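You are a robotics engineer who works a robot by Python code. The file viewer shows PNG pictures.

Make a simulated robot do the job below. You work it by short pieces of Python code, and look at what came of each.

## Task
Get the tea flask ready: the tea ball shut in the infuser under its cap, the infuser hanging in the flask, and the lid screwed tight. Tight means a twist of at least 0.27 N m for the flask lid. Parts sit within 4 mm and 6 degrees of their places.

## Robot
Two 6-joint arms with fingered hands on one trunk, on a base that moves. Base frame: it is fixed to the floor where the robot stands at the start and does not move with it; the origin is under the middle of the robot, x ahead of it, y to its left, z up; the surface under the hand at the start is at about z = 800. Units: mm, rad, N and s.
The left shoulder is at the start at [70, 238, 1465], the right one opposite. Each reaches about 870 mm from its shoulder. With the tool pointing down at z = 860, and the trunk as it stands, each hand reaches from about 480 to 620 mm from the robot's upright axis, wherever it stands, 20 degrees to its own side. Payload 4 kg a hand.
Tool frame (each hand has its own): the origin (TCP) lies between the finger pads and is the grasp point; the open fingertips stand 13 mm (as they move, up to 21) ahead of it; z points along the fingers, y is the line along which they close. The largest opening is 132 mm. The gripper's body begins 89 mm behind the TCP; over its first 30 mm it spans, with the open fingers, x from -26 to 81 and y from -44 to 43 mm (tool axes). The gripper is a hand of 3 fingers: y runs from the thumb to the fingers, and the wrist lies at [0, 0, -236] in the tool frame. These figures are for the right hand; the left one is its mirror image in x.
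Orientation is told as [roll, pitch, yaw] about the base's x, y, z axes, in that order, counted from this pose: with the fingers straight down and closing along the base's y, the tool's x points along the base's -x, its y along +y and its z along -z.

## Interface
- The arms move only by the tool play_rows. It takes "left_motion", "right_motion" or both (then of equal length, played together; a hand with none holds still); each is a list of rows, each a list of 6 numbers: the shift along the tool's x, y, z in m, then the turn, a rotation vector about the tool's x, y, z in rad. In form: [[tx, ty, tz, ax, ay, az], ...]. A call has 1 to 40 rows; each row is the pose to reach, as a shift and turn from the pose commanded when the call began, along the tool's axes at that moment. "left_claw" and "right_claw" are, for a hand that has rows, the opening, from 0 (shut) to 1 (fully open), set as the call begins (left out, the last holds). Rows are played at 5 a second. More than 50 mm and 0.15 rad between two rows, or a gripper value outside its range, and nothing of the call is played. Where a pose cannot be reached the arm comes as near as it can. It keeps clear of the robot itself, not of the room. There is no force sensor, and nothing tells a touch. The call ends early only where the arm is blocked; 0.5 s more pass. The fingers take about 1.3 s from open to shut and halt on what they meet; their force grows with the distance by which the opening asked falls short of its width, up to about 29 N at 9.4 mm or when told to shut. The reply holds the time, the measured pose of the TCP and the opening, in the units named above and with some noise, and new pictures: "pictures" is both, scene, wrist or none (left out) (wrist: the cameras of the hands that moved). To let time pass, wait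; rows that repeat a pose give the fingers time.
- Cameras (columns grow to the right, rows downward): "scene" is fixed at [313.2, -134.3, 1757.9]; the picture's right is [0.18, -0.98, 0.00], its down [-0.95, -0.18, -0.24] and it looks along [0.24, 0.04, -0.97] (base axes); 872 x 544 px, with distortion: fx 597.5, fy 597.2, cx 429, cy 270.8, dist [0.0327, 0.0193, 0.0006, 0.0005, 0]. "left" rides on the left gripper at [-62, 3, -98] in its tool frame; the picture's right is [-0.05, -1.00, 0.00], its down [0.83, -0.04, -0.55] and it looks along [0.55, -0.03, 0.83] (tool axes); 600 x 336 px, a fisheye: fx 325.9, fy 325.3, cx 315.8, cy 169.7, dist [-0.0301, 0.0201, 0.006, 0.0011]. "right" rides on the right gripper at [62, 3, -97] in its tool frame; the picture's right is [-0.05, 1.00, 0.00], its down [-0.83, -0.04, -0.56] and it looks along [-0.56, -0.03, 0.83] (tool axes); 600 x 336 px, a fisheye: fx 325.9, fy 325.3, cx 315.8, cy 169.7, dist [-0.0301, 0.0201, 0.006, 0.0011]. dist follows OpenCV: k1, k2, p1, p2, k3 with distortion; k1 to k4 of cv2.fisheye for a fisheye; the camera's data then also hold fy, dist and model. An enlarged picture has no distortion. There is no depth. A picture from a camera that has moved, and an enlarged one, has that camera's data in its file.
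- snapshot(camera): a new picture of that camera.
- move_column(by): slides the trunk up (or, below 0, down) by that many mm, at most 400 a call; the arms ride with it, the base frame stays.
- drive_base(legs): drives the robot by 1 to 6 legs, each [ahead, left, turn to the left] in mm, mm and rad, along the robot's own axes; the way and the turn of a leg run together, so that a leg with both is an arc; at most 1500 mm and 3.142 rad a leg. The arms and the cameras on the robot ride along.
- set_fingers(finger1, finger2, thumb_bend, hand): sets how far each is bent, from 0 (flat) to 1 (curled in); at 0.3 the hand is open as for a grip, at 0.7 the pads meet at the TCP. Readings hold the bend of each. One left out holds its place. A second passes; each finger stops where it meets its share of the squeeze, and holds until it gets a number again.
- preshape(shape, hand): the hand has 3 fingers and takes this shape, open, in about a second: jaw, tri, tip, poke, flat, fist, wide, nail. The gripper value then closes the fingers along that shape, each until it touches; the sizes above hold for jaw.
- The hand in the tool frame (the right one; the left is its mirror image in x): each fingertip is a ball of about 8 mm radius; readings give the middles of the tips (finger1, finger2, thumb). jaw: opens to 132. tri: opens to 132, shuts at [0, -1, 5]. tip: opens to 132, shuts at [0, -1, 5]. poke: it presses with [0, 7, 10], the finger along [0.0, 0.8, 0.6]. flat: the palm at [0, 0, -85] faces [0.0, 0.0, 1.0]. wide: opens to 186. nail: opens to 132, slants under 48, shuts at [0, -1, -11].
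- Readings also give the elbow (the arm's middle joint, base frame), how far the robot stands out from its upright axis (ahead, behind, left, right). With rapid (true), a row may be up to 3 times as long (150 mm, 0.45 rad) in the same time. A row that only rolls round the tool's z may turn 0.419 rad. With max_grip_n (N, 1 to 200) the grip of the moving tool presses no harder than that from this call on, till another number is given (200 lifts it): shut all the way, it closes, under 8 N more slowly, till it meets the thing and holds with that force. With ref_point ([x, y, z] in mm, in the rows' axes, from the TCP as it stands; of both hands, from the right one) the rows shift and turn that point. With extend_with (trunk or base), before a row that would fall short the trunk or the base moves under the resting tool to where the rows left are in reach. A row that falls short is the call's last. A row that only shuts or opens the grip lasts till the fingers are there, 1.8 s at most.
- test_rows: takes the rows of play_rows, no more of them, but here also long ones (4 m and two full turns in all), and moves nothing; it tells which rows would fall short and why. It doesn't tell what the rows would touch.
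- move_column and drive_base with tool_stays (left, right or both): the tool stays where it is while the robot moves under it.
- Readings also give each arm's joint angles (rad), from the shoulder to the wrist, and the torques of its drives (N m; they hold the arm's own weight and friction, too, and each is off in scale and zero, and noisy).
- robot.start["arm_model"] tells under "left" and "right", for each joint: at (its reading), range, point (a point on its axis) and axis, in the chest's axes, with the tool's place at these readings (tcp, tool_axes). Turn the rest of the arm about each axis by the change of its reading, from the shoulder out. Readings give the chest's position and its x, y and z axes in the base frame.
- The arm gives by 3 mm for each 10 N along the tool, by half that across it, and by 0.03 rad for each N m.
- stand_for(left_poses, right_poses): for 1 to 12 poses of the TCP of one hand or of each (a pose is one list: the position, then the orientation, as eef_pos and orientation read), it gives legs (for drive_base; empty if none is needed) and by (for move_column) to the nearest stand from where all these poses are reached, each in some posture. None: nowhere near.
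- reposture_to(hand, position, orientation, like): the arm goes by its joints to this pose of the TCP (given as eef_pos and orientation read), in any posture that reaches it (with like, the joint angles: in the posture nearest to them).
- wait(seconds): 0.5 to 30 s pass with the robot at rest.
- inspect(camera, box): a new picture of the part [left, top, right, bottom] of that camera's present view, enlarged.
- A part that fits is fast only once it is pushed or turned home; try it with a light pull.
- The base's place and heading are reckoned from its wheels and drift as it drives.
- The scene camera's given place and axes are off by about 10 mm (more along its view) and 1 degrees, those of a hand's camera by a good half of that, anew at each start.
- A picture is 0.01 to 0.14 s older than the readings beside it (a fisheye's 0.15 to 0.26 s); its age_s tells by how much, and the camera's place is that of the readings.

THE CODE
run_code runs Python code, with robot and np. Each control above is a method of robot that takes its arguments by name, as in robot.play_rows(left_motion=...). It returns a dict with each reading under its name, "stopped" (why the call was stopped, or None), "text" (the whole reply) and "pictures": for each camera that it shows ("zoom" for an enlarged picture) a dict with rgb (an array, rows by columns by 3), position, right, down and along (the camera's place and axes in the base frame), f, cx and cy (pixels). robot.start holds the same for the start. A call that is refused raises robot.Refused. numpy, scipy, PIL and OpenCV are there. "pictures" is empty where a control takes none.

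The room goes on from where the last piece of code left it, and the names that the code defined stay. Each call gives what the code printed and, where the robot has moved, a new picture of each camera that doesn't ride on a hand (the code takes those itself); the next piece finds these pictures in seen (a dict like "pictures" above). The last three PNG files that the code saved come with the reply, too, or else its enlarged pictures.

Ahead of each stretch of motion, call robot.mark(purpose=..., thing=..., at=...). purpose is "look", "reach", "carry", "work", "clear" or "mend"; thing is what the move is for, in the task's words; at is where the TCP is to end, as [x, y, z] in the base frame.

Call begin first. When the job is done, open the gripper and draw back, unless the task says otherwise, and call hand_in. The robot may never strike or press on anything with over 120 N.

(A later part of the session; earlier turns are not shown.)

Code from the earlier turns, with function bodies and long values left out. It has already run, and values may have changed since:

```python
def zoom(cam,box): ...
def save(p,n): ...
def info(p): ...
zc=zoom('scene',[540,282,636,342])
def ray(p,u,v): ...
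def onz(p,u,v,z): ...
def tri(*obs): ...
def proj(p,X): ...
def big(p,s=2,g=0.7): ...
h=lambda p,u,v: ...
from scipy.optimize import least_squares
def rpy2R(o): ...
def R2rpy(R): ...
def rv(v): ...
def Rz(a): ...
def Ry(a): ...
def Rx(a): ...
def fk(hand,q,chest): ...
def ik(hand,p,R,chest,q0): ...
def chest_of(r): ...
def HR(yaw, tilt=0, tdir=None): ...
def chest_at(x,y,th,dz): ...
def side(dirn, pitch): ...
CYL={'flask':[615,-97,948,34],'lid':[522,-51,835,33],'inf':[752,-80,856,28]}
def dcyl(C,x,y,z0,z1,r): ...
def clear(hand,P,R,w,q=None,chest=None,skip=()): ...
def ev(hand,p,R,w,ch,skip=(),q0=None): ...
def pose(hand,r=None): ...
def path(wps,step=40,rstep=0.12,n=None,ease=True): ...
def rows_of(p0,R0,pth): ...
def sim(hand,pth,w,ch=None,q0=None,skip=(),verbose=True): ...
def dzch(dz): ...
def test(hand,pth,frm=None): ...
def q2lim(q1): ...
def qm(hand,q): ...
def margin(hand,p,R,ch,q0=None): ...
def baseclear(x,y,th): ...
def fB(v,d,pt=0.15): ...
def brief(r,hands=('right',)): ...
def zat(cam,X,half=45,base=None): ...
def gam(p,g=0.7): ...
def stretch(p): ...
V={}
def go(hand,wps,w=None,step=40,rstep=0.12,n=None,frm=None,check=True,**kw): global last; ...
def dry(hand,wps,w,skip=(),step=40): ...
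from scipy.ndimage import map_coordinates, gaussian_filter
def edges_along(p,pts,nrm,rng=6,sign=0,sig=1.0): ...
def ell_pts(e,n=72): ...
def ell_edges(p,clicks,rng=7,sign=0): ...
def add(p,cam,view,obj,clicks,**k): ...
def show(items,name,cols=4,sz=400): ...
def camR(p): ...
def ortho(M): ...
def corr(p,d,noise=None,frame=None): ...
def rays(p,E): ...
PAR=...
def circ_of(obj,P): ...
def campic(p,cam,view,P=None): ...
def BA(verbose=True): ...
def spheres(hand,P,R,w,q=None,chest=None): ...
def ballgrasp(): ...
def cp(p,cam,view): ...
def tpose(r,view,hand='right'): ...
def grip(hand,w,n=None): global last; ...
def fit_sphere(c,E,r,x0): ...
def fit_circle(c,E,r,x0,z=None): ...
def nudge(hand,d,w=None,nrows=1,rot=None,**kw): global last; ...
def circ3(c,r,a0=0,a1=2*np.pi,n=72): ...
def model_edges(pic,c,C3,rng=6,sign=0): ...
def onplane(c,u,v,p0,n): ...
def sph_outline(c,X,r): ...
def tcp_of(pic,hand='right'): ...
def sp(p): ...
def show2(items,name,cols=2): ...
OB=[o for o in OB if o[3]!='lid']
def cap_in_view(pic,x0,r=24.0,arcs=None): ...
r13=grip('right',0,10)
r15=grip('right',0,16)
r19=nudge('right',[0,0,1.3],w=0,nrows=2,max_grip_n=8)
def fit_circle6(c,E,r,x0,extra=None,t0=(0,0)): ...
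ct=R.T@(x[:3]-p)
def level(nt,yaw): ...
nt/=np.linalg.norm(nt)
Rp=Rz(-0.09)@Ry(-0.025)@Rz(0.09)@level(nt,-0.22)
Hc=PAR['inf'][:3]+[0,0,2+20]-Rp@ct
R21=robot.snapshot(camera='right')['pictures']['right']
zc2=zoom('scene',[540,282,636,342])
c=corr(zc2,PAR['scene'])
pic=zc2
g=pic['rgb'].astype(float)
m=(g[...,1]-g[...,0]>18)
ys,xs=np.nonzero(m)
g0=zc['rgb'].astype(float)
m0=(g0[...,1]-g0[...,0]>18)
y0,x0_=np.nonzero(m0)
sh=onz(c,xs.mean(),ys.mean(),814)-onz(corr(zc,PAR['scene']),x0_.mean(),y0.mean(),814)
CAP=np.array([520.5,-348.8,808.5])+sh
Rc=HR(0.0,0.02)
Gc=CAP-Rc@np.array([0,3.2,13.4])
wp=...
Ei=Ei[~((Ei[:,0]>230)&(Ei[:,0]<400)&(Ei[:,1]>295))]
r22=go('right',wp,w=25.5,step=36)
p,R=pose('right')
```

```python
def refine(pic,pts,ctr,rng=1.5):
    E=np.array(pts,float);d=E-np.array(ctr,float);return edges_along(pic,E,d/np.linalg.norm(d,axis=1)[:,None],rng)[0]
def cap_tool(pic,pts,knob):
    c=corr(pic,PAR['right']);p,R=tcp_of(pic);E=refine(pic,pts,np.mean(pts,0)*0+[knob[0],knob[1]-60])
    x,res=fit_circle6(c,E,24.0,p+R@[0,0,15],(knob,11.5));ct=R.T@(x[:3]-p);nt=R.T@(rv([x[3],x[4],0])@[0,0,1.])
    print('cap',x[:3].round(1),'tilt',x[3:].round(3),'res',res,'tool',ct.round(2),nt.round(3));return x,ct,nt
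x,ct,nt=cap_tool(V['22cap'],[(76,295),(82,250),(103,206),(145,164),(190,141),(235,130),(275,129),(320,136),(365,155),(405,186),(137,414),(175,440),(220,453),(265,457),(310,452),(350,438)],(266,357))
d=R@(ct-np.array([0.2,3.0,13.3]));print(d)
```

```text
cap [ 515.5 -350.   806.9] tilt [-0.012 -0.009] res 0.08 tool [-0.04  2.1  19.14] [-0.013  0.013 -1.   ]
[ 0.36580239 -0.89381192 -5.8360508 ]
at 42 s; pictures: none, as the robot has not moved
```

```python
robot.mark(purpose='mend',thing='infuser cap',at=[515,-352,821])
nudge('right',d,nrows=2)
r23=grip('right',0,14)
p,R=pose('right');box=[255,95,375,215]
V['23cap']=zoom('right',box)
robot.mark(purpose='carry',thing='infuser cap',at=[515,-352,842])
r24=nudge('right',[0,0,21],nrows=3)
V['24cap']=zoom('right',box)
save(np.hstack([gam(V['23cap']),gam(V['24cap'])]),'a.png')
```

```text
t 43.0 stopped None base [113.1, 105.1, 0.169] chest [113.4, 107.3, 1463.8]
right [515.6, -350.8, 821.6] [0.004, -0.022, -0.002] w 25.4 q [-0.195, 0.677, 0.0, 1.248, 0.75, -1.108, -1.625] tq [3.08, 8.02, 0.0, 2.74, 0.07, -0.07, 0.02] tips [[11.8, 19.2, 4.8], [-11.8, 19.4, 5.5], [-0.1, -21.4, 3.4]] bend [0.63, 0.63, 0.62]
t 43.9 stopped None base [113.1, 105.2, 0.169] chest [113.7, 107.6, 1463.8]
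right [516.5, -351.2, 821.5] [0.004, -0.022, -0.002] w 15.2 q [-0.194, 0.677, 0.0, 1.248, 0.752, -1.108, -1.625] tq [2.83, 8.54, -0.04, 2.23, -0.22, 0.0, 0.02] tips [[11.3, 14.2, 5.1], [-12.0, 11.0, 5.0], [0.1, -21.3, 4.6]] bend [0.67, 0.68, 0.63]
t 45.0 stopped None base [113.1, 105.1, 0.169] chest [114.3, 106.0, 1464.1]
right [516.2, -353.8, 840.8] [0.0, -0.022, -0.002] w 0.2 q [-0.239, 0.728, 0.0, 1.333, 0.782, -1.134, -1.573] tq [3.54, 8.86, 0.06, 3.49, 0.12, -0.02, -0.02] tips [[12.4, 3.4, 4.8], [-11.7, 5.5, 7.1], [-0.1, -13.2, 3.8]] bend [0.71, 0.71, 0.67]
at 45 s; pictures: scene, a.png
```

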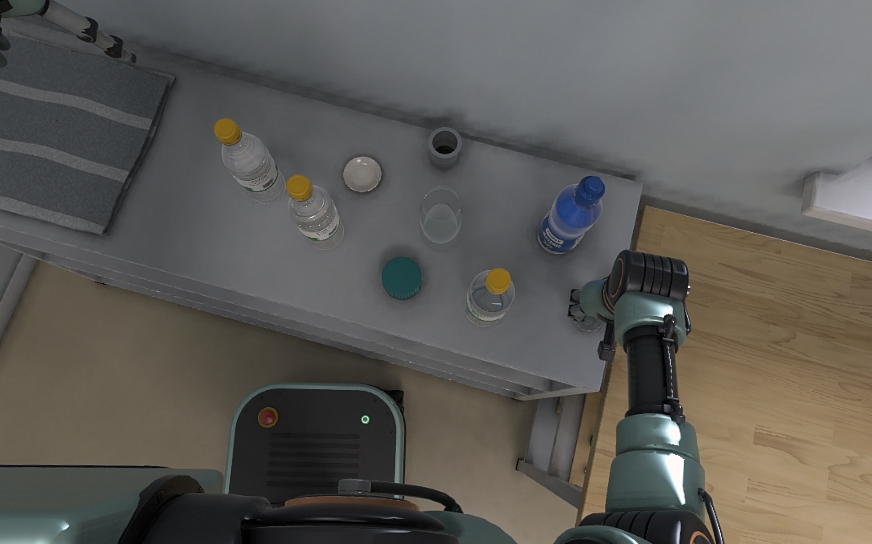

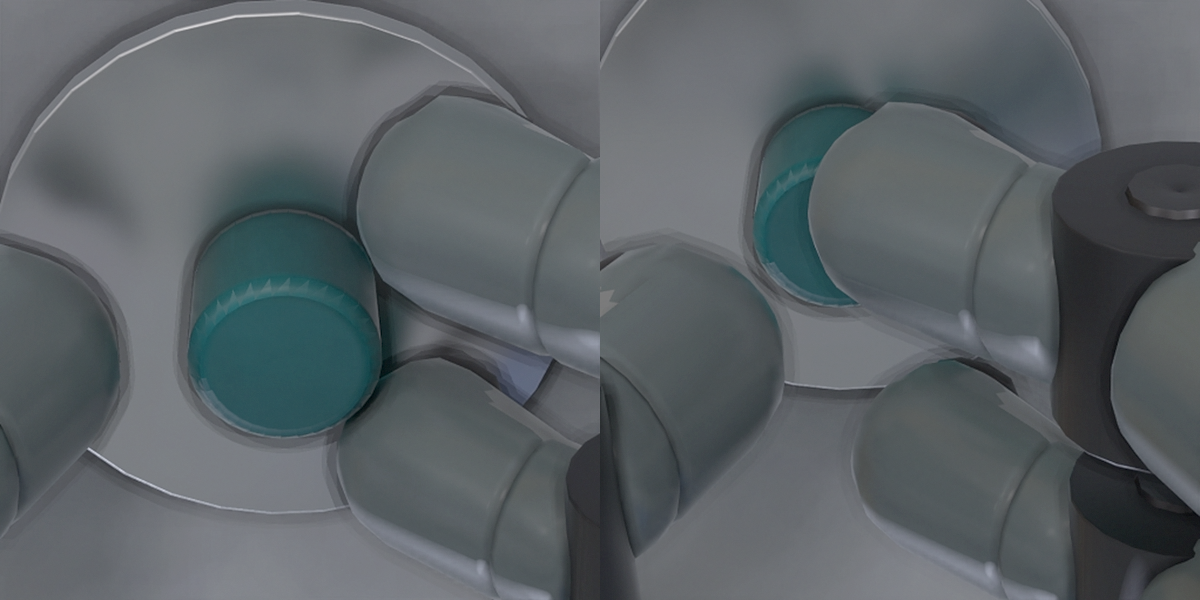

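```python
robot.mark(purpose='mend',thing='infuser cap',at=[515,-352,823])
r25=nudge('right',[0,1.5,-12],w=25.5,nrows=4,rot=Rz(0)@np.array([0.0,0.02,0]))
V['25cap']=zat('right',CAP+[0,0,4],34)
save(gam(V['25cap']),'a.png')
```

```text
t 46.3 stopped None base [113.1, 105.1, 0.169] chest [114.4, 106.2, 1464.2]
right [516.4, -352.1, 830.4] [0.0, -0.002, -0.002] w 24.7 q [-0.199, 0.691, 0.0, 1.278, 0.754, -1.147, -1.604] tq [3.67, 8.28, -0.06, 3.44, -0.02, -0.02, 0.04] tips [[11.9, 19.7, 5.3], [-10.8, 19.1, 6.3], [0.2, -22.5, 4.5]] bend [0.63, 0.62, 0.62]
at 46 s; pictures: scene, a.png
```

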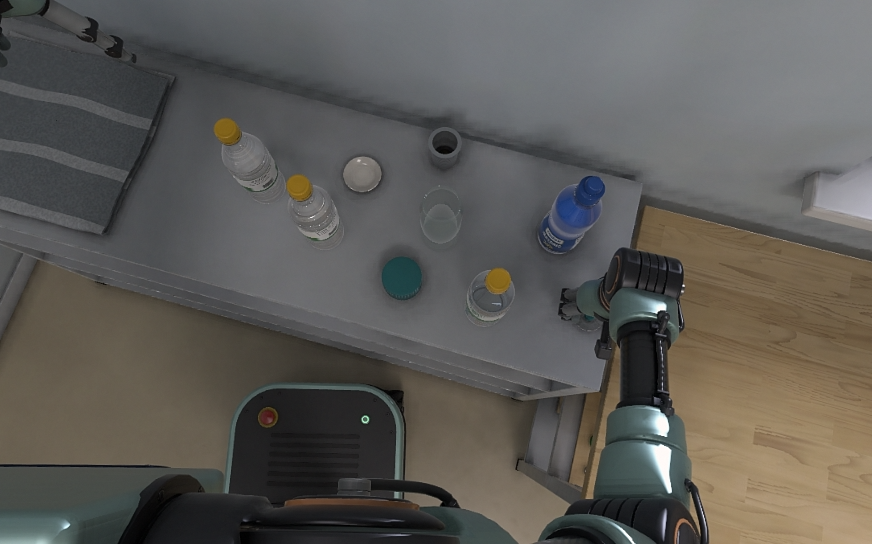

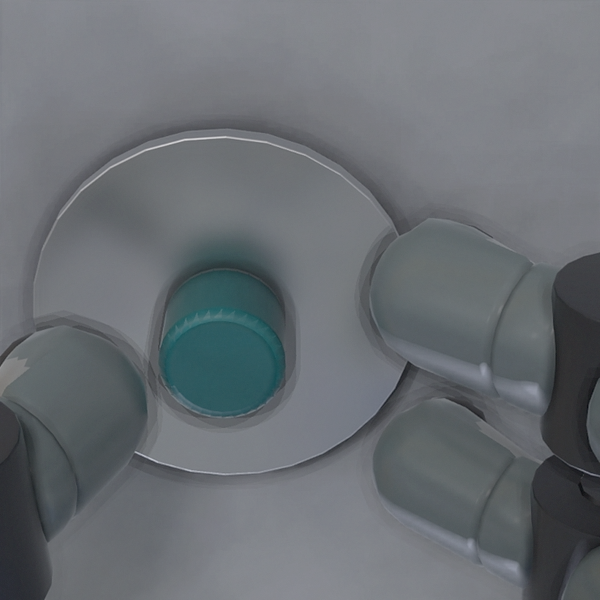

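```python
def auto_cap(pic,ct0,rr,r=24.0,free_tilt=False,nt0=None,verbose=True):
    c=corr(pic,PAR['right']);p,R=tcp_of(pic);x=np.r_[p+R@np.array(ct0,float),0,0]
    if nt0 is not None: n=R@nt0;x[3:]=[-n[1],n[0]]
    s=c['f']/120.
    im=gaussian_filter(pic['rgb'].astype(float).mean(2),0.8)
    tips=[]
    for t in rr['right_fingertips']:
        t=np.array(t);sg=np.sign(t[1])
        for k in np.linspace(0,1,5): tips.append(p+R@(t+k*np.array([0,sg*14,-20])))
    tp=proj(c,tips)
    for rng in(2.5,0.7,0.4):
        C3=circ3([0,0,0],r,n=97)@rv([x[3],x[4],0]).T+x[:3];P=proj(c,C3);T=np.gradient(P,axis=0);N=np.c_[T[:,1],-T[:,0]];N/=np.linalg.norm(N,axis=1)[:,None]
        ok=np.linalg.norm(P[:,None]-tp[None],axis=2).min(1)>10.5*s
        E=[]
        for a,n in zip(P[ok],N[ok]):
            ss=np.arange(-rng*s,rng*s,0.25);xy=a+ss[:,None]*n
            if xy.min()<4 or xy.max()>595: continue
            f=lambda o:map_coordinates(im,[(xy+o*n)[:,1],(xy+o*n)[:,0]],order=1)
            g=f(0)-0.5*(f(0.35*s)+f(-0.35*s));i=np.argmax(g)
            if g[i]>3: E.append(xy[i])
        E=np.array(E)
        if free_tilt: x,res=fit_circle6(c,E,r,x[:3],t0=x[3:])
        else: y,res=fit_circle(c,E,r,x[:3]);x=np.r_[y,0,0]
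    ct=R.T@(x[:3]-p);nt=R.T@(rv([x[3],x[4],0])@[0,0,1.])
    if verbose: print('cap',x[:3].round(1),'tilt',x[3:].round(3),'n',len(E),'res',res,'tool',ct.round(2),nt.round(3))
    return x,ct,nt,E
a23=auto_cap(V['23cap'],[0,2,14],r23);a25=auto_cap(V['25cap'],[0.5,-4,23],r25);a22=auto_cap(V['22cap'],[0,2,19],r22);a13=auto_cap(V['13cap'],[0.5,2.5,14],r13)
a19=auto_cap(V['19cap'],[1,-3,16],r19);a15=auto_cap(V['15cap'],[0.3,2,13.5],r15,free_tilt=True,nt0=np.array([0,0,-1.]))
show2([(V['23cap'],a23[3]),(V['25cap'],a25[3])],'a.png')
```

```text
cap [ 516.6 -350.2  808. ] tilt [0. 0.] n 38 res 0.02 tool [-0.28  1.32 14.18] [-0.022  0.004 -1.   ]
cap [ 515.8 -355.4  808.2] tilt [0. 0.] n 55 res 0.03 tool [-0.06 -4.68 22.75] [-0.002  0.001 -1.   ]
cap [ 515.6 -349.9  806.7] tilt [0. 0.] n 53 res 0.03 tool [-0.14  2.12 19.34] [-0.022  0.001 -1.   ]
cap [ 519.  -348.6  813.6] tilt [0. 0.] n 39 res 0.09 tool [ 1.87  3.18 11.04] [-0.08   0.005 -0.997]
cap [ 516.2 -351.   812.5] tilt [0. 0.] n 39 res 0.08 tool [ 2.03 -0.36 10.22] [-0.08  -0.004 -0.997]
cap [ 518.8 -350.3  833.5] tilt [ 0.038 -0.073] n 42 res 0.04 tool [ 0.95  2.22 11.97] [-0.008 -0.036 -0.999]
at 46 s; pictures: a.png
```

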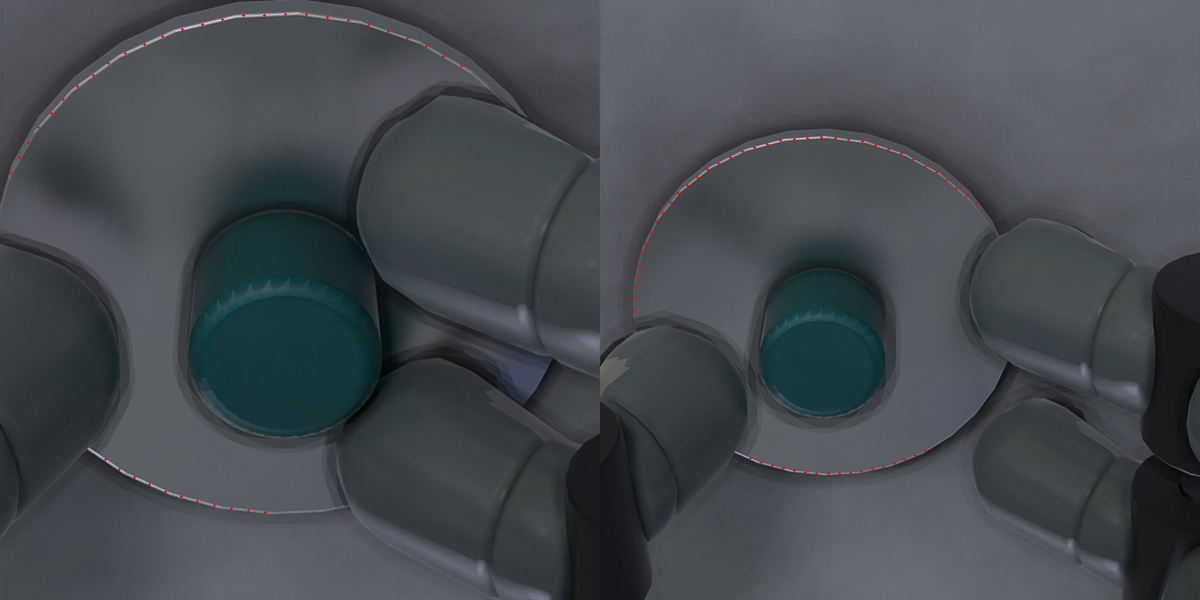

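```python
p,R=pose('right')
d=R@(a25[1]-np.array([0,1.7,15.0]))
r26=nudge('right',d,nrows=2)
V['26cap']=zat('right',a25[0][:3]+[0,0,4],34)
a26=auto_cap(V['26cap'],[0,1.7,15],r26)
show2([(V['26cap'],a26[3])],'a.png',1)
```

```text
t 47.3 stopped None base [113.1, 105.1, 0.169] chest [114.2, 106.4, 1464.2]
right [516.3, -356.9, 822.4] [0.002, -0.003, -0.002] w 24.9 q [-0.178, 0.681, 0.0, 1.225, 0.757, -1.126, -1.641] tq [3.54, 9.52, 0.06, 2.87, 0.02, -0.01, -0.02] tips [[11.9, 19.7, 5.3], [-11.1, 21.4, 5.5], [0.2, -22.5, 4.5]] bend [0.63, 0.62, 0.62]
cap [ 515.2 -355.8  808.5] tilt [0. 0.] n 51 res 0.03 tool [-0.25  0.76 15.  ] [-0.002  0.003 -1.   ]
at 47 s; pictures: scene, a.png
```

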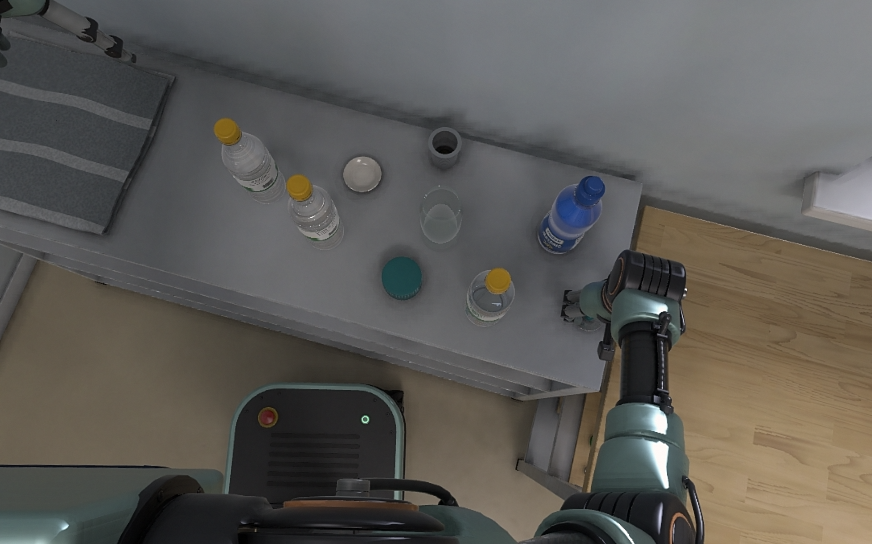

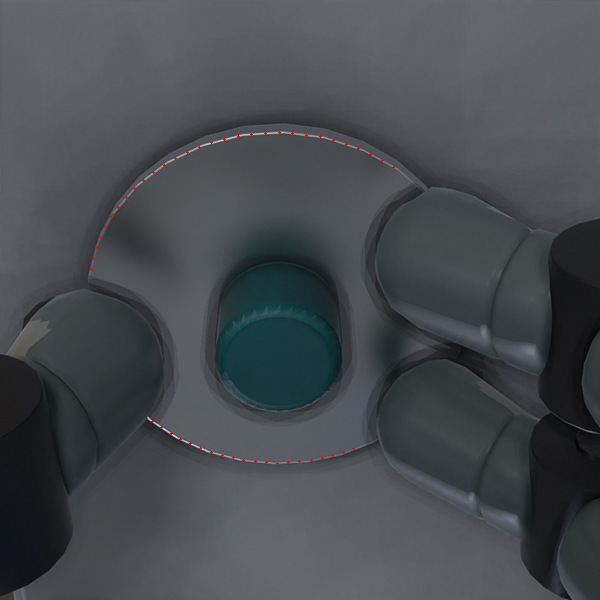

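```python
last=r27=robot.play_rows(right_motion=[[0]*6]*5,right_claw=0,max_grip_n=10);brief(last)
V['27cap']=zat('right',a25[0][:3]+[0,0,4],34)
a27=auto_cap(V['27cap'],[0,1,15],r27,free_tilt=True)
save(gam(V['27cap']),'a.png')
```

```text
t 49.0 stopped None base [113.1, 105.1, 0.169] chest [114.5, 106.0, 1464.1]
right [516.6, -357.2, 821.1] [0.002, -0.002, -0.002] w 7.9 q [-0.176, 0.681, 0.0, 1.223, 0.754, -1.126, -1.641] tq [3.33, 8.5, -0.16, 3.84, -0.01, -0.12, 0.07] tips [[12.0, 6.1, 5.3], [-12.1, 5.8, 4.3], [0.0, -17.1, 4.6]] bend [0.71, 0.71, 0.65]
cap [ 514.4 -358.9  810.9] tilt [0.033 0.008] n 44 res 0.04 tool [ 0.63 -1.64 12.09] [-0.009 -0.031 -0.999]
at 49 s; pictures: scene, a.png
```

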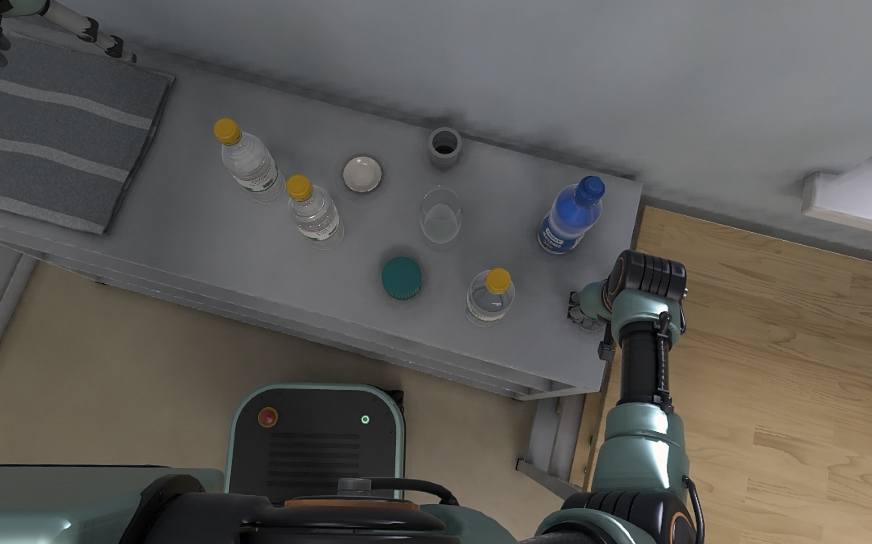

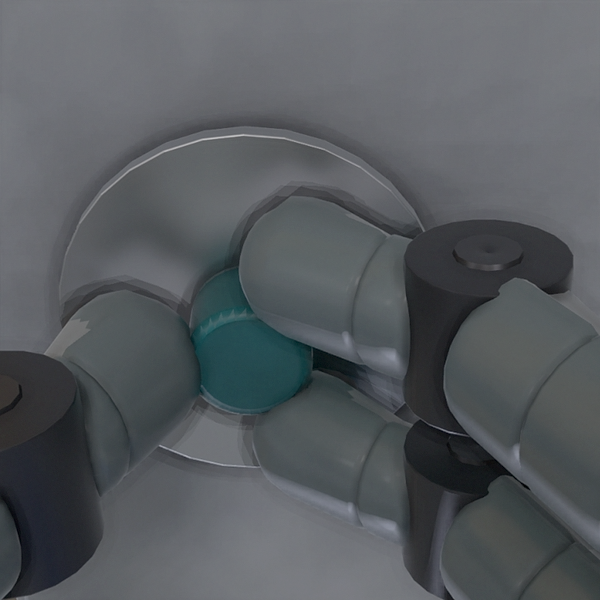

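```python
robot.mark(purpose='carry',thing='infuser cap',at=[742,-78,876])
r28=nudge('right',[1,2,32],nrows=4)
p,R=pose('right')
V['28cap']=zat('right',p+R@[0,-1,10],34)
a28=auto_cap(V['28cap'],a27[1],r28,free_tilt=True,nt0=a27[2])
show2([(V['28cap'],a28[3])],'a.png',1)
```

```text
t 50.3 stopped None base [113.1, 105.1, 0.169] chest [114.3, 105.9, 1464.2]
right [517.0, -355.3, 853.2] [0.0, -0.003, -0.002] w 5.0 q [-0.243, 0.757, 0.0, 1.363, 0.806, -1.175, -1.555] tq [3.85, 8.83, -0.05, 3.36, 0.02, -0.12, -0.03] tips [[11.5, 5.1, 4.9], [-11.5, 4.6, 3.8], [0.1, -16.1, 3.8]] bend [0.71, 0.72, 0.65]
cap [ 515.4 -357.4  841.5] tilt [0.011 0.019] n 44 res 0.04 tool [ 0.94 -2.05 12.46] [-0.022 -0.01  -1.   ]
at 50 s; pictures: scene, a.png
```

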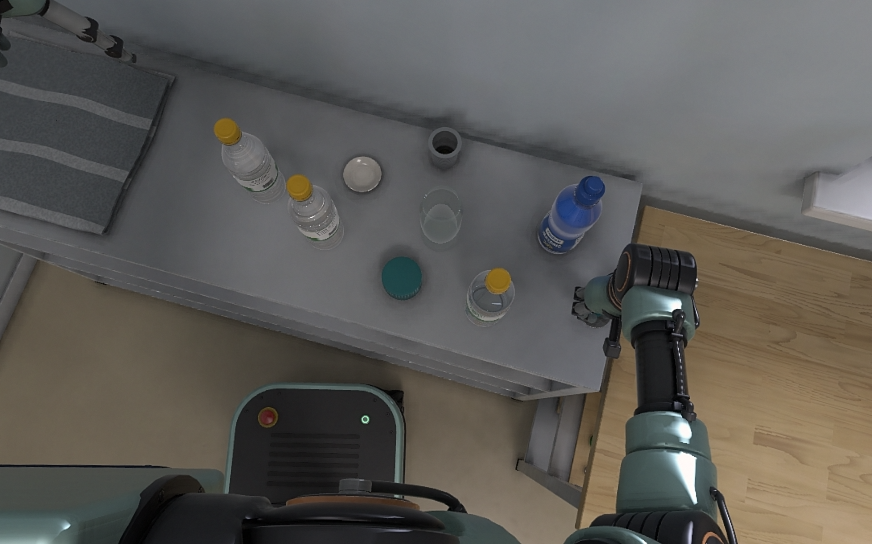

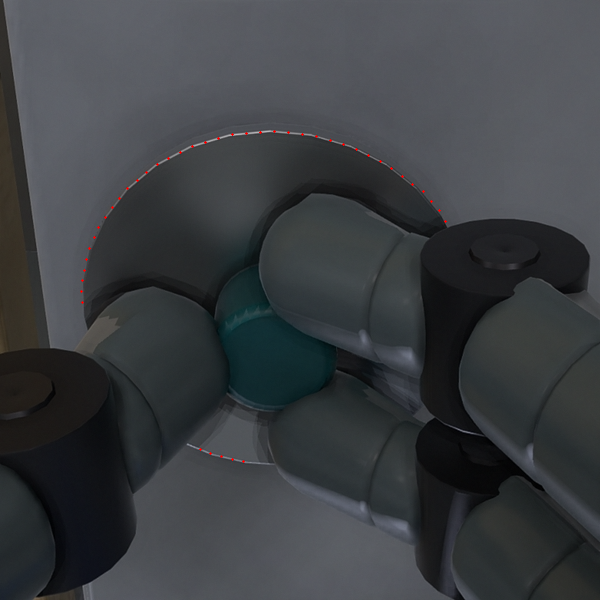

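```python
ct=np.array([0.8,-2.0,12.6])
Rp=Rx(-0.01)@HR(-0.15,0.042)
Hc=PAR['inf'][:3]+[0,0,2+18]-Rp@ct
wp=[([519,-348,895],HR(0.03,0.02)),([530,-315,962],HR(0.2,0.05)),([562,-243,1020],HR(0.4,0.08)),([600,-195,1030],HR(0.4,0.12)),([675,-135,1012],HR(0.15,0.13)),(Hc+[-8,-4,52],HR(-0.1,0.08)),(Hc,Rp)]
robot.mark(purpose='carry',thing='infuser cap',at=(Hc-[0,0,18]).tolist())
r29=go('right',wp,step=32)
print(Hc)
V['29']=zat('right',PAR['inf'][:3]+[0,0,5],40)
save(gam(V['29']),'a.png')
```

```text
t 55.0 stopped None base [113.1, 105.1, 0.169] chest [115.0, 107.7, 1463.5]
right [743.9, -75.8, 892.7] [-0.006, -0.04, -0.148] w 6.1 q [0.611, 0.077, 0.0, 0.768, 0.047, -1.34, -1.307] tq [15.28, 0.73, -0.15, 6.2, 0.0, -0.06, 0.03] tips [[11.5, 5.1, 4.9], [-11.5, 4.6, 3.8], [0.1, -16.1, 3.8]] bend [0.71, 0.72, 0.65]
[743.60047243 -76.43920371 891.85702961]
at 55 s; pictures: scene, a.png
```

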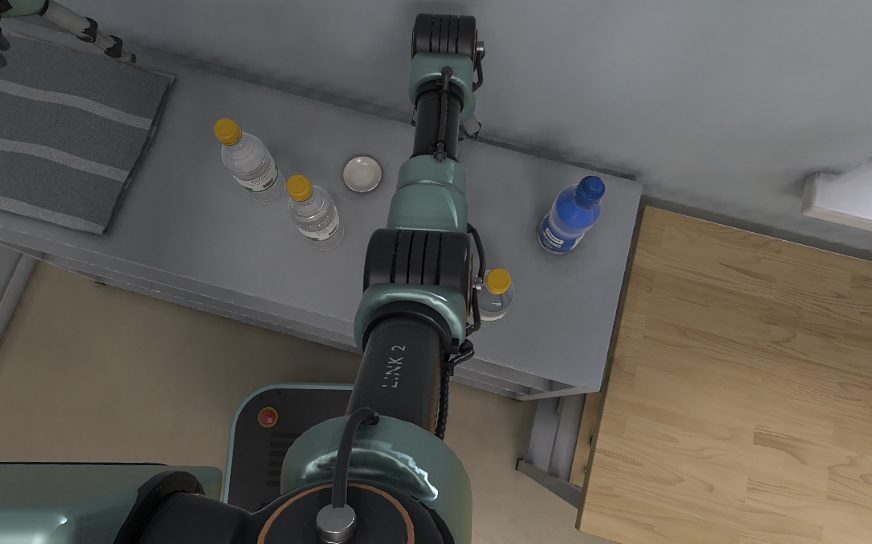

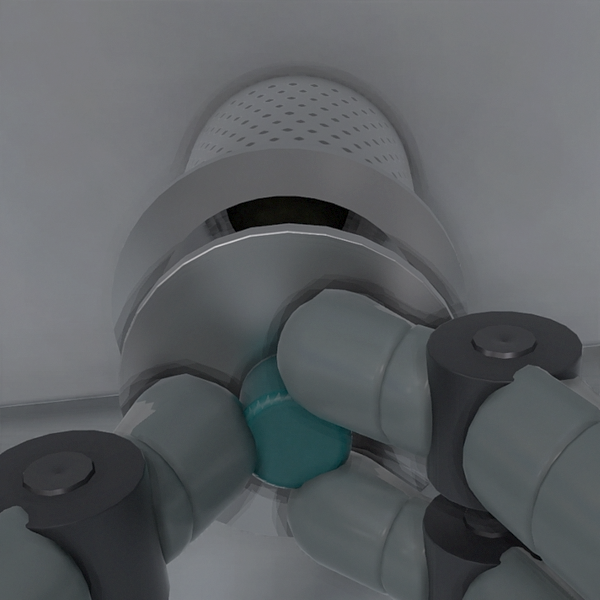

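```python
pic=V['29'];c29=corr(pic,PAR['right']);p,R=tcp_of(pic)
a29=auto_cap(pic,ct,r29,free_tilt=True,nt0=np.array([-.015,-.015,-1]))
I=PAR['inf']
def arc_edges(pic,c,x,r,a0,a1,rng,sign=0,n=40,minS=2):
    E,s=model_edges(pic,c,circ3(x,r,a0,a1,n),rng,sign);return E[s>minS]
a=np.pi-0.15
x=I[:3].copy()
for rng in(8,3):
    Ei=arc_edges(pic,c29,x,I[3],a-0.85,a+0.85,rng);Eo=arc_edges(pic,c29,x,I[4],a-1.45,a+1.45,min(rng,4))
    def f(v,fixz=None):
        z=v[2] if fixz is None else fixz;out=[]
        for E,r in((Ei,I[3]),(Eo,I[4])):
            o,D=rays(c29,E);X=o+D*((z-o[2])/D[:,2])[:,None];out.append(np.hypot(X[:,0]-v[0],X[:,1]-v[1])-r)
        return np.concatenate(out)
    x=np.r_[least_squares(lambda v:f(v,I[2]),x[:2],loss='soft_l1',f_scale=0.1).x,I[2]]
s=least_squares(f,x,loss='soft_l1',f_scale=0.1)
print('fixed z',x,'free',s.x,np.median(np.abs(s.fun)),'BA',I)
show2([(sp(pic),np.vstack([Ei,Eo,a29[3]])),(sp(pic),np.vstack([proj(c29,circ3(x,I[3])),proj(c29,circ3(x,I[4]))]))],'a.png')
```

```text
cap [743.1 -77.2 881.2] tilt [ 0.011 -0.03 ] n 39 res 0.05 tool [ 1.05 -1.9  11.55] [-0.011 -0.019 -1.   ]
fixed z [742.80655788 -78.87063902 859.25455342] free [742.88171639 -78.90852081 859.01372368] 0.0288999706234776 BA [743.03438071 -78.50248603 859.25455342  20.47464925  27.22360292]
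at 55 s; pictures: a.png
```

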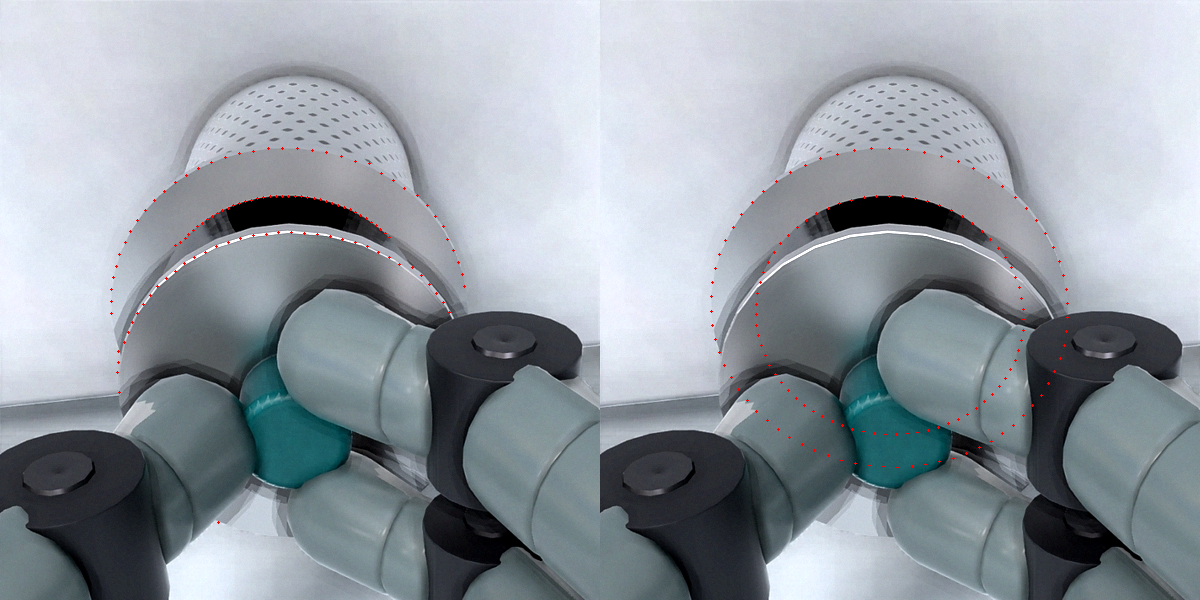

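```python
r30=nudge('right',[-0.7,-1.7,-11.5],nrows=3)
def meas_inf(pic,rr,inner=True,span=1.3):
    c=corr(pic,PAR['right']);x=I[:3].copy();p,R=tcp_of(pic);a=np.arctan2(R[1,0],R[0,0])
    for rng in(7,3):
        Eo=arc_edges(pic,c,x,I[4],a-span,a+span,rng);y,res=fit_circle(c,Eo,I[4],x);o,D=rays(c,Eo)
        def f(v):
            X=o+D*((I[2]-o[2])/D[:,2])[:,None];return np.hypot(X[:,0]-v[0],X[:,1]-v[1])-I[4]
        x=np.r_[least_squares(f,x[:2],loss='soft_l1',f_scale=0.1).x,I[2]]
    print('infuser fixed z',x.round(2),'free',y,res);return x,Eo
V['30']=zat('right',PAR['inf'][:3]+[0,0,3],40)
a30=auto_cap(V['30'],ct,r30,free_tilt=True,nt0=np.array([-.015,-.015,-1]));xi,Eo=meas_inf(V['30'],r30)
show2([(sp(V['30']),np.vstack([Eo,a30[3]]))],'a.png',1)
```

```text
t 56.1 stopped None base [113.1, 105.1, 0.169] chest [114.9, 107.7, 1463.5]
right [743.3, -78.2, 880.2] [-0.006, -0.038, -0.148] w 6.1 q [0.627, 0.079, 0.0, 0.702, 0.051, -1.29, -1.312] tq [15.85, 0.52, -0.1, 5.85, 0.03, 0.01, 0.0] tips [[11.5, 5.1, 4.9], [-11.5, 4.6, 3.8], [0.1, -16.1, 3.8]] bend [0.71, 0.72, 0.65]
cap [742.3 -80.2 867.9] tilt [-0.028 -0.01 ] n 40 res 0.07 tool [ 0.75 -2.11 12.75] [-0.025  0.02  -0.999]
infuser fixed z [742.09 -78.93 859.25] free [742.57 -79.15 857.67] 0.04
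at 56 s; pictures: scene, a.png
```

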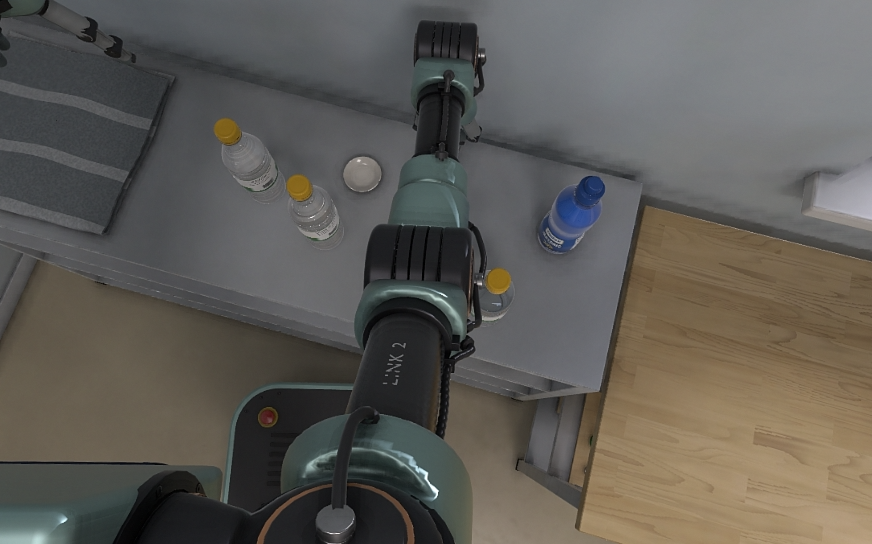

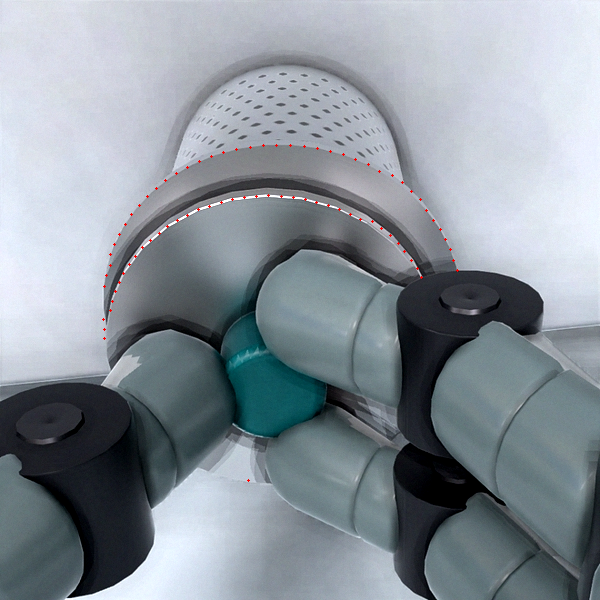

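```python
p,R=pose('right')
rows=[[*(R.T@np.array(d)/1000),0,0,0] for d in([0,1.0,-0.7],[0,1.0,-3],[0,1.0,-5.5],[0,1.0,-7.8])]
last=r31=robot.play_rows(right_motion=np.array(rows).tolist());brief(last)
V['31']=zat('right',PAR['inf'][:3]+[0,0,0],40)
a31=auto_cap(V['31'],ct,r31,free_tilt=True,nt0=np.array([-.015,-.015,-1]));xi,Eo=meas_inf(V['31'],r31)
show2([(sp(V['31']),np.vstack([Eo,a31[3]])),(sp(zat('right',PAR['inf'][:3]+[-22,3,0],18)),[])],'a.png',2)
```

```text
t 57.2 stopped None base [113.1, 105.1, 0.169] chest [115.6, 108.7, 1464.0]
right [743.2, -77.2, 875.1] [-0.006, -0.04, -0.148] w 6.2 q [0.651, 0.077, 0.0, 0.639, 0.047, -1.253, -1.314] tq [14.36, -0.14, 0.02, 4.54, -0.05, 0.12, 0.02] tips [[12.5, 3.6, 3.8], [-11.5, 4.6, 3.8], [0.1, -16.1, 3.8]] bend [0.72, 0.72, 0.65]
cap [743.  -79.9 861.1] tilt [0.017 0.003] n 44 res 0.02 tool [ 0.49 -2.17 13.75] [-0.045 -0.021 -0.999]
infuser fixed z [742.96 -78.7  859.25] free [743.77 -79.21 856.45] 0.19
at 57 s; pictures: scene, a.png
```

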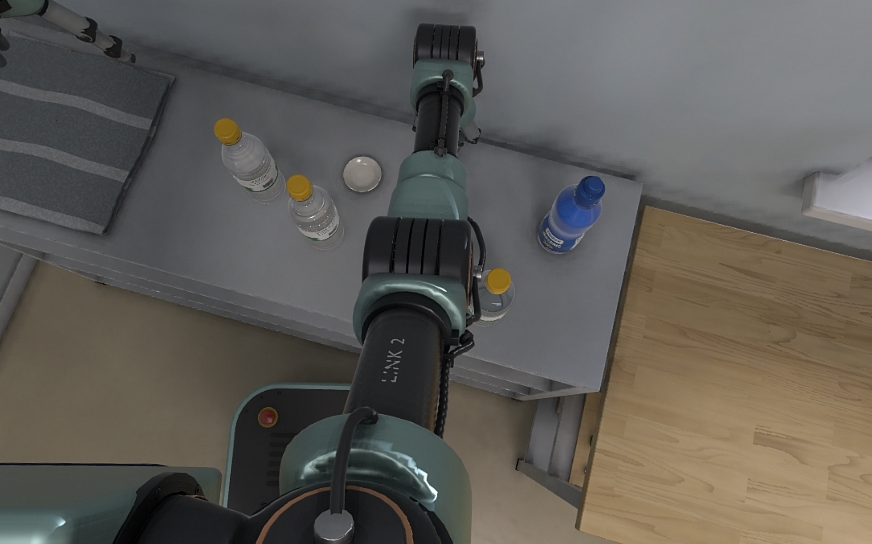

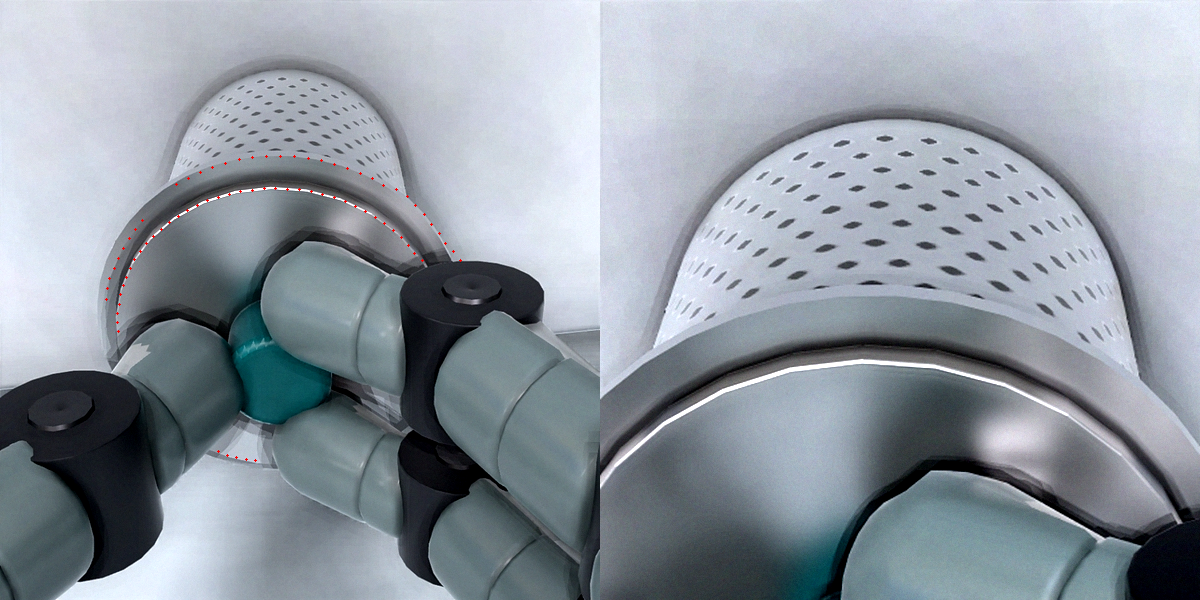

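```python
def fkp(r,hand='right'): return fk(hand,r[hand+'_joint angles'],chest_of(r))[0].round(1)
robot.mark(purpose='work',thing='infuser cap',at=[743,-77,872])
r32=nudge('right',[0,0,-4.5],nrows=3)
print(fkp(r30),fkp(r31),fkp(r32))
V['32']=zat('right',PAR['inf'][:3]+[0,0,0],40)
a32=auto_cap(V['32'],ct,r32,free_tilt=True,nt0=np.array([-.015,-.015,-1]))
show2([(sp(V['32']),[]),(sp(zat('right',PAR['inf'][:3]+[-22,3,0],18)),[])],'a.png',2)
```

```text
t 58.1 stopped None base [113.1, 105.1, 0.169] chest [113.7, 109.2, 1464.9]
right [743.7, -77.2, 874.8] [-0.01, -0.04, -0.149] w 6.5 q [0.667, 0.075, 0.0, 0.606, 0.044, -1.237, -1.314] tq [11.67, -0.73, -0.24, 2.84, 0.0, 0.61, 0.04] tips [[12.5, 3.6, 3.8], [-11.5, 4.6, 3.8], [0.1, -15.6, 2.3]] bend [0.72, 0.72, 0.65]
[739.9 -77.3 882.7] [742.  -76.3 877.2] [742.2 -75.2 877.4]
cap [743.7 -78.1 860.9] tilt [0.017 0.004] n 43 res 0.03 tool [ 0.59 -2.08 13.39] [-0.046 -0.022 -0.999]
at 58 s; pictures: scene, a.png
```

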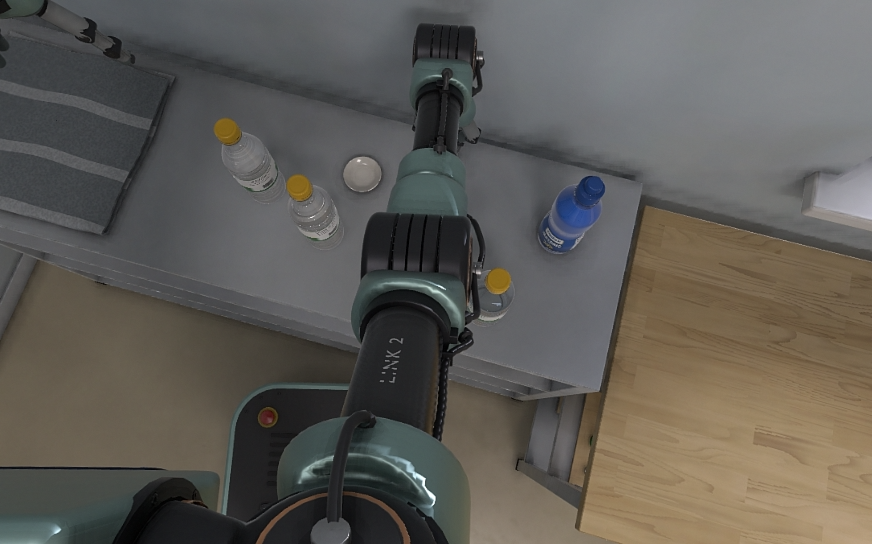

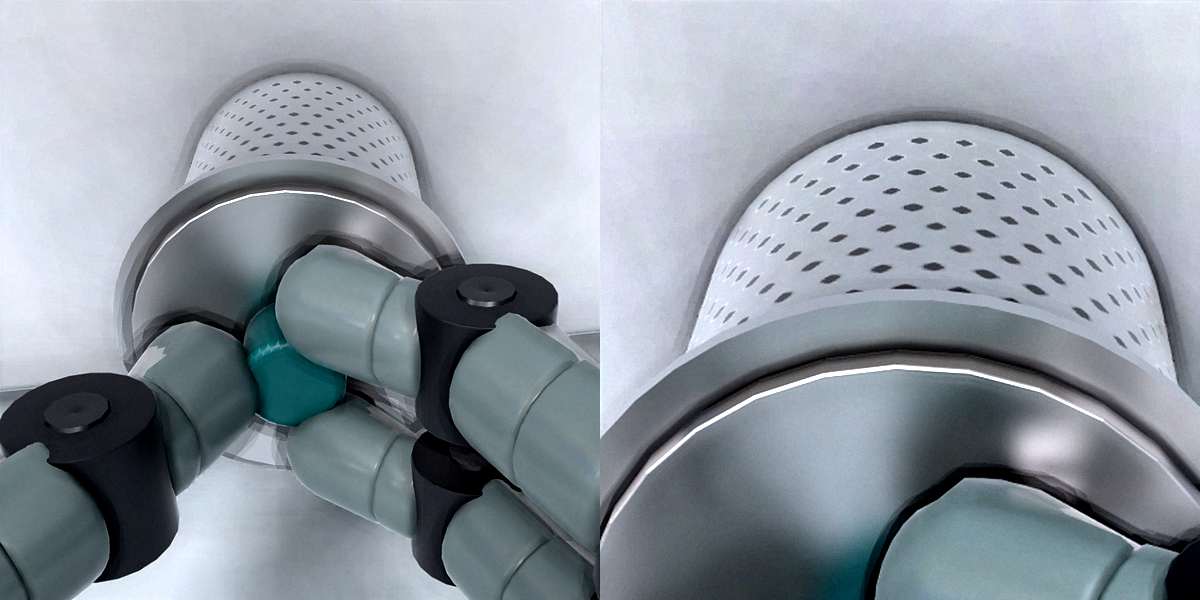

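```python
F=PAR['fl'];CYL['flask']=[F[0],F[1],954,30];WP=np.array([812.,-81,0])
for tl in(0.04,0.08):
  Rg=HR(-0.15,tl);Rf=HR(0.15,tl)
  Gg=np.array([I[0],I[1],858.])-Rg@[0,0.3,3.8];Hf=np.array([F[0],F[1],F[2]+57+10])-Rf@[0,0.3,3.8]
  wp=[(Gg,Rg),(Gg+[-3,0,50],Rg),([705,-84,985],HR(-0.05,tl)),([660,-91,1030],HR(0.08,tl)),(Hf,Rf),(Hf-[0,0,66],Rf)]
  print('tilt',tl);dry('right',wp,54,skip=['inf'])
```

```text
tilt 0.04
0 [743 -79 862] [ 0.74  0.08  0.43  0.05 -1.13 -1.33] err 0.0 [('wall', 12), ('flask', 26)]
1 [741 -79 888] [ 0.63  0.09  0.7   0.06 -1.3  -1.32] err 0.0 [('wall', 14), ('flask', 36)]
2 [738 -79 924] [ 0.57  0.09  0.93  0.07 -1.46 -1.32] err 0.0 [('wall', 18), ('flask', 61)]
3 [723 -81 957] [ 0.49  0.1   1.15  0.08 -1.61 -1.36] err 0.0 [('wall', 32), ('flask', 74)]
4 [704 -84 987] [ 0.43  0.12  1.34  0.1  -1.73 -1.39] err 0.0 [('wall', 51), ('flask', 64)]
5 [ 683  -88 1016] [ 0.37  0.14  1.51  0.13 -1.85 -1.43] err 0.0 [('flask', 65), ('wall', 72)]
6 [ 652  -92 1030] [ 0.29  0.16  1.68  0.16 -1.93 -1.48] err 0.0 [('flask', 64), ('wall', 103)]
7 [ 616  -97 1027] [ 0.18  0.18  1.82  0.2  -1.95 -1.48] err 0.0 [('flask', 59), ('b3', 107)]
8 [608 -98 998] [ 0.13  0.18  1.79  0.18 -1.87 -1.51] err 0.0 [('flask', 31), ('b3', 91)]
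9 [608 -98 971] [ 0.11  0.16  1.72  0.17 -1.79 -1.53] err 0.0 [('flask', 5), ('b3', 73)]
10 [608 -98 958] [ 0.1   0.16  1.69  0.16 -1.75 -1.53] err 0.0 [('flask', -3), ('b3', 66)]
every row is in reach
tilt 0.08
0 [743 -79 863] [ 0.67  0.08  0.55  0.04 -1.15 -1.32] err 0.0 [('wall', 18), ('flask', 23)]
1 [741 -79 886] [ 0.59  0.08  0.77  0.05 -1.28 -1.31] err 0.0 [('wall', 21), ('flask', 30)]
2 [738 -79 922] [ 0.53  0.09  0.98  0.06 -1.43 -1.31] err 0.0 [('wall', 24), ('flask', 56)]
3 [724 -81 955] [ 0.46  0.1   1.19  0.07 -1.58 -1.35] err 0.0 [('wall', 38), ('flask', 74)]
4 [704 -84 986] [ 0.4   0.12  1.38  0.1  -1.7  -1.38] err 0.0 [('wall', 57), ('flask', 64)]
5 [ 683  -87 1015] [ 0.35  0.14  1.55  0.13 -1.82 -1.43] err 0.0 [('flask', 65), ('wall', 78)]
6 [ 652  -92 1030] [ 0.26  0.16  1.71  0.17 -1.9  -1.47] err 0.0 [('flask', 64), ('wall', 109)]
7 [ 616  -97 1027] [ 0.15  0.19  1.85  0.2  -1.92 -1.48] err 0.0 [('flask', 59), ('b3', 107)]
8 [607 -98 998] [ 0.1   0.18  1.82  0.19 -1.84 -1.51] err 0.0 [('flask', 31), ('b3', 87)]
9 [607 -98 971] [ 0.08  0.17  1.76  0.17 -1.75 -1.52] err 0.0 [('flask', 5), ('b3', 69)]
10 [607 -98 958] [ 0.07  0.16  1.72  0.17 -1.71 -1.53] err 0.0 [('flask', -3), ('b3', 63)]
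every row is in reach
at 58 s; pictures: scene
```

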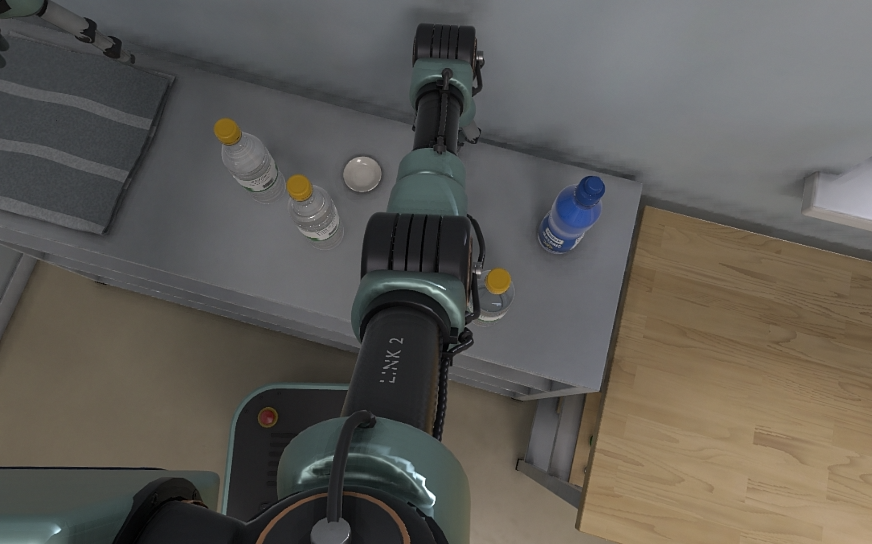

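```python
robot.mark(purpose='clear',thing='infuser cap',at=[743,-77,878])
nudge('right',[0,0,6.5],nrows=2)
last=r33=robot.play_rows(right_motion=[[0,0,-0.001,0,0,0]]+[[0,0,-0.002,0,0,0]]*3,right_claw=68/132);brief(last)
V['33']=zat('right',PAR['inf'][:3]+[0,0,0],42)
a33=auto_cap(V['33'],[0.5,-2,16],r33,free_tilt=True);xi,Eo=meas_inf(V['33'],r33,span=3.1)
show2([(sp(V['33']),np.vstack([Eo,a33[3]])),(sp(V['33']),[])],'a.png',2)
```

```text
t 58.8 stopped None base [113.1, 105.1, 0.169] chest [115.6, 107.6, 1463.3]
right [743.6, -76.3, 875.0] [-0.008, -0.036, -0.149] w 6.4 q [0.649, 0.077, 0.0, 0.646, 0.047, -1.258, -1.314] tq [15.07, 0.6, -0.15, 5.4, 0.09, 0.03, 0.04] tips [[11.7, 4.6, 4.9], [-11.5, 4.6, 3.8], [0.1, -15.6, 2.3]] bend [0.71, 0.72, 0.65]
t 60.0 stopped None base [113.1, 105.1, 0.169] chest [115.2, 107.7, 1463.5]
right [744.1, -77.1, 878.1] [-0.005, -0.041, -0.149] w 65.9 q [0.639, 0.077, 0.0, 0.67, 0.047, -1.271, -1.312] tq [15.66, -0.49, 0.11, 5.31, 0.0, 0.02, 0.02] tips [[11.5, 37.4, 5.5], [-11.8, 39.1, 5.1], [0.8, -45.2, 3.6]] bend [0.52, 0.52, 0.49]
cap [745.8 -80.  859.8] tilt [0.002 0.   ] n 97 res 0.04 tool [-2.72 -0.89 17.37] [-0.039 -0.006 -0.999]
infuser fixed z [743.54 -78.69 859.25] free [743.98 -78.78 858.56] 0.27
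at 60 s; pictures: scene, a.png
```

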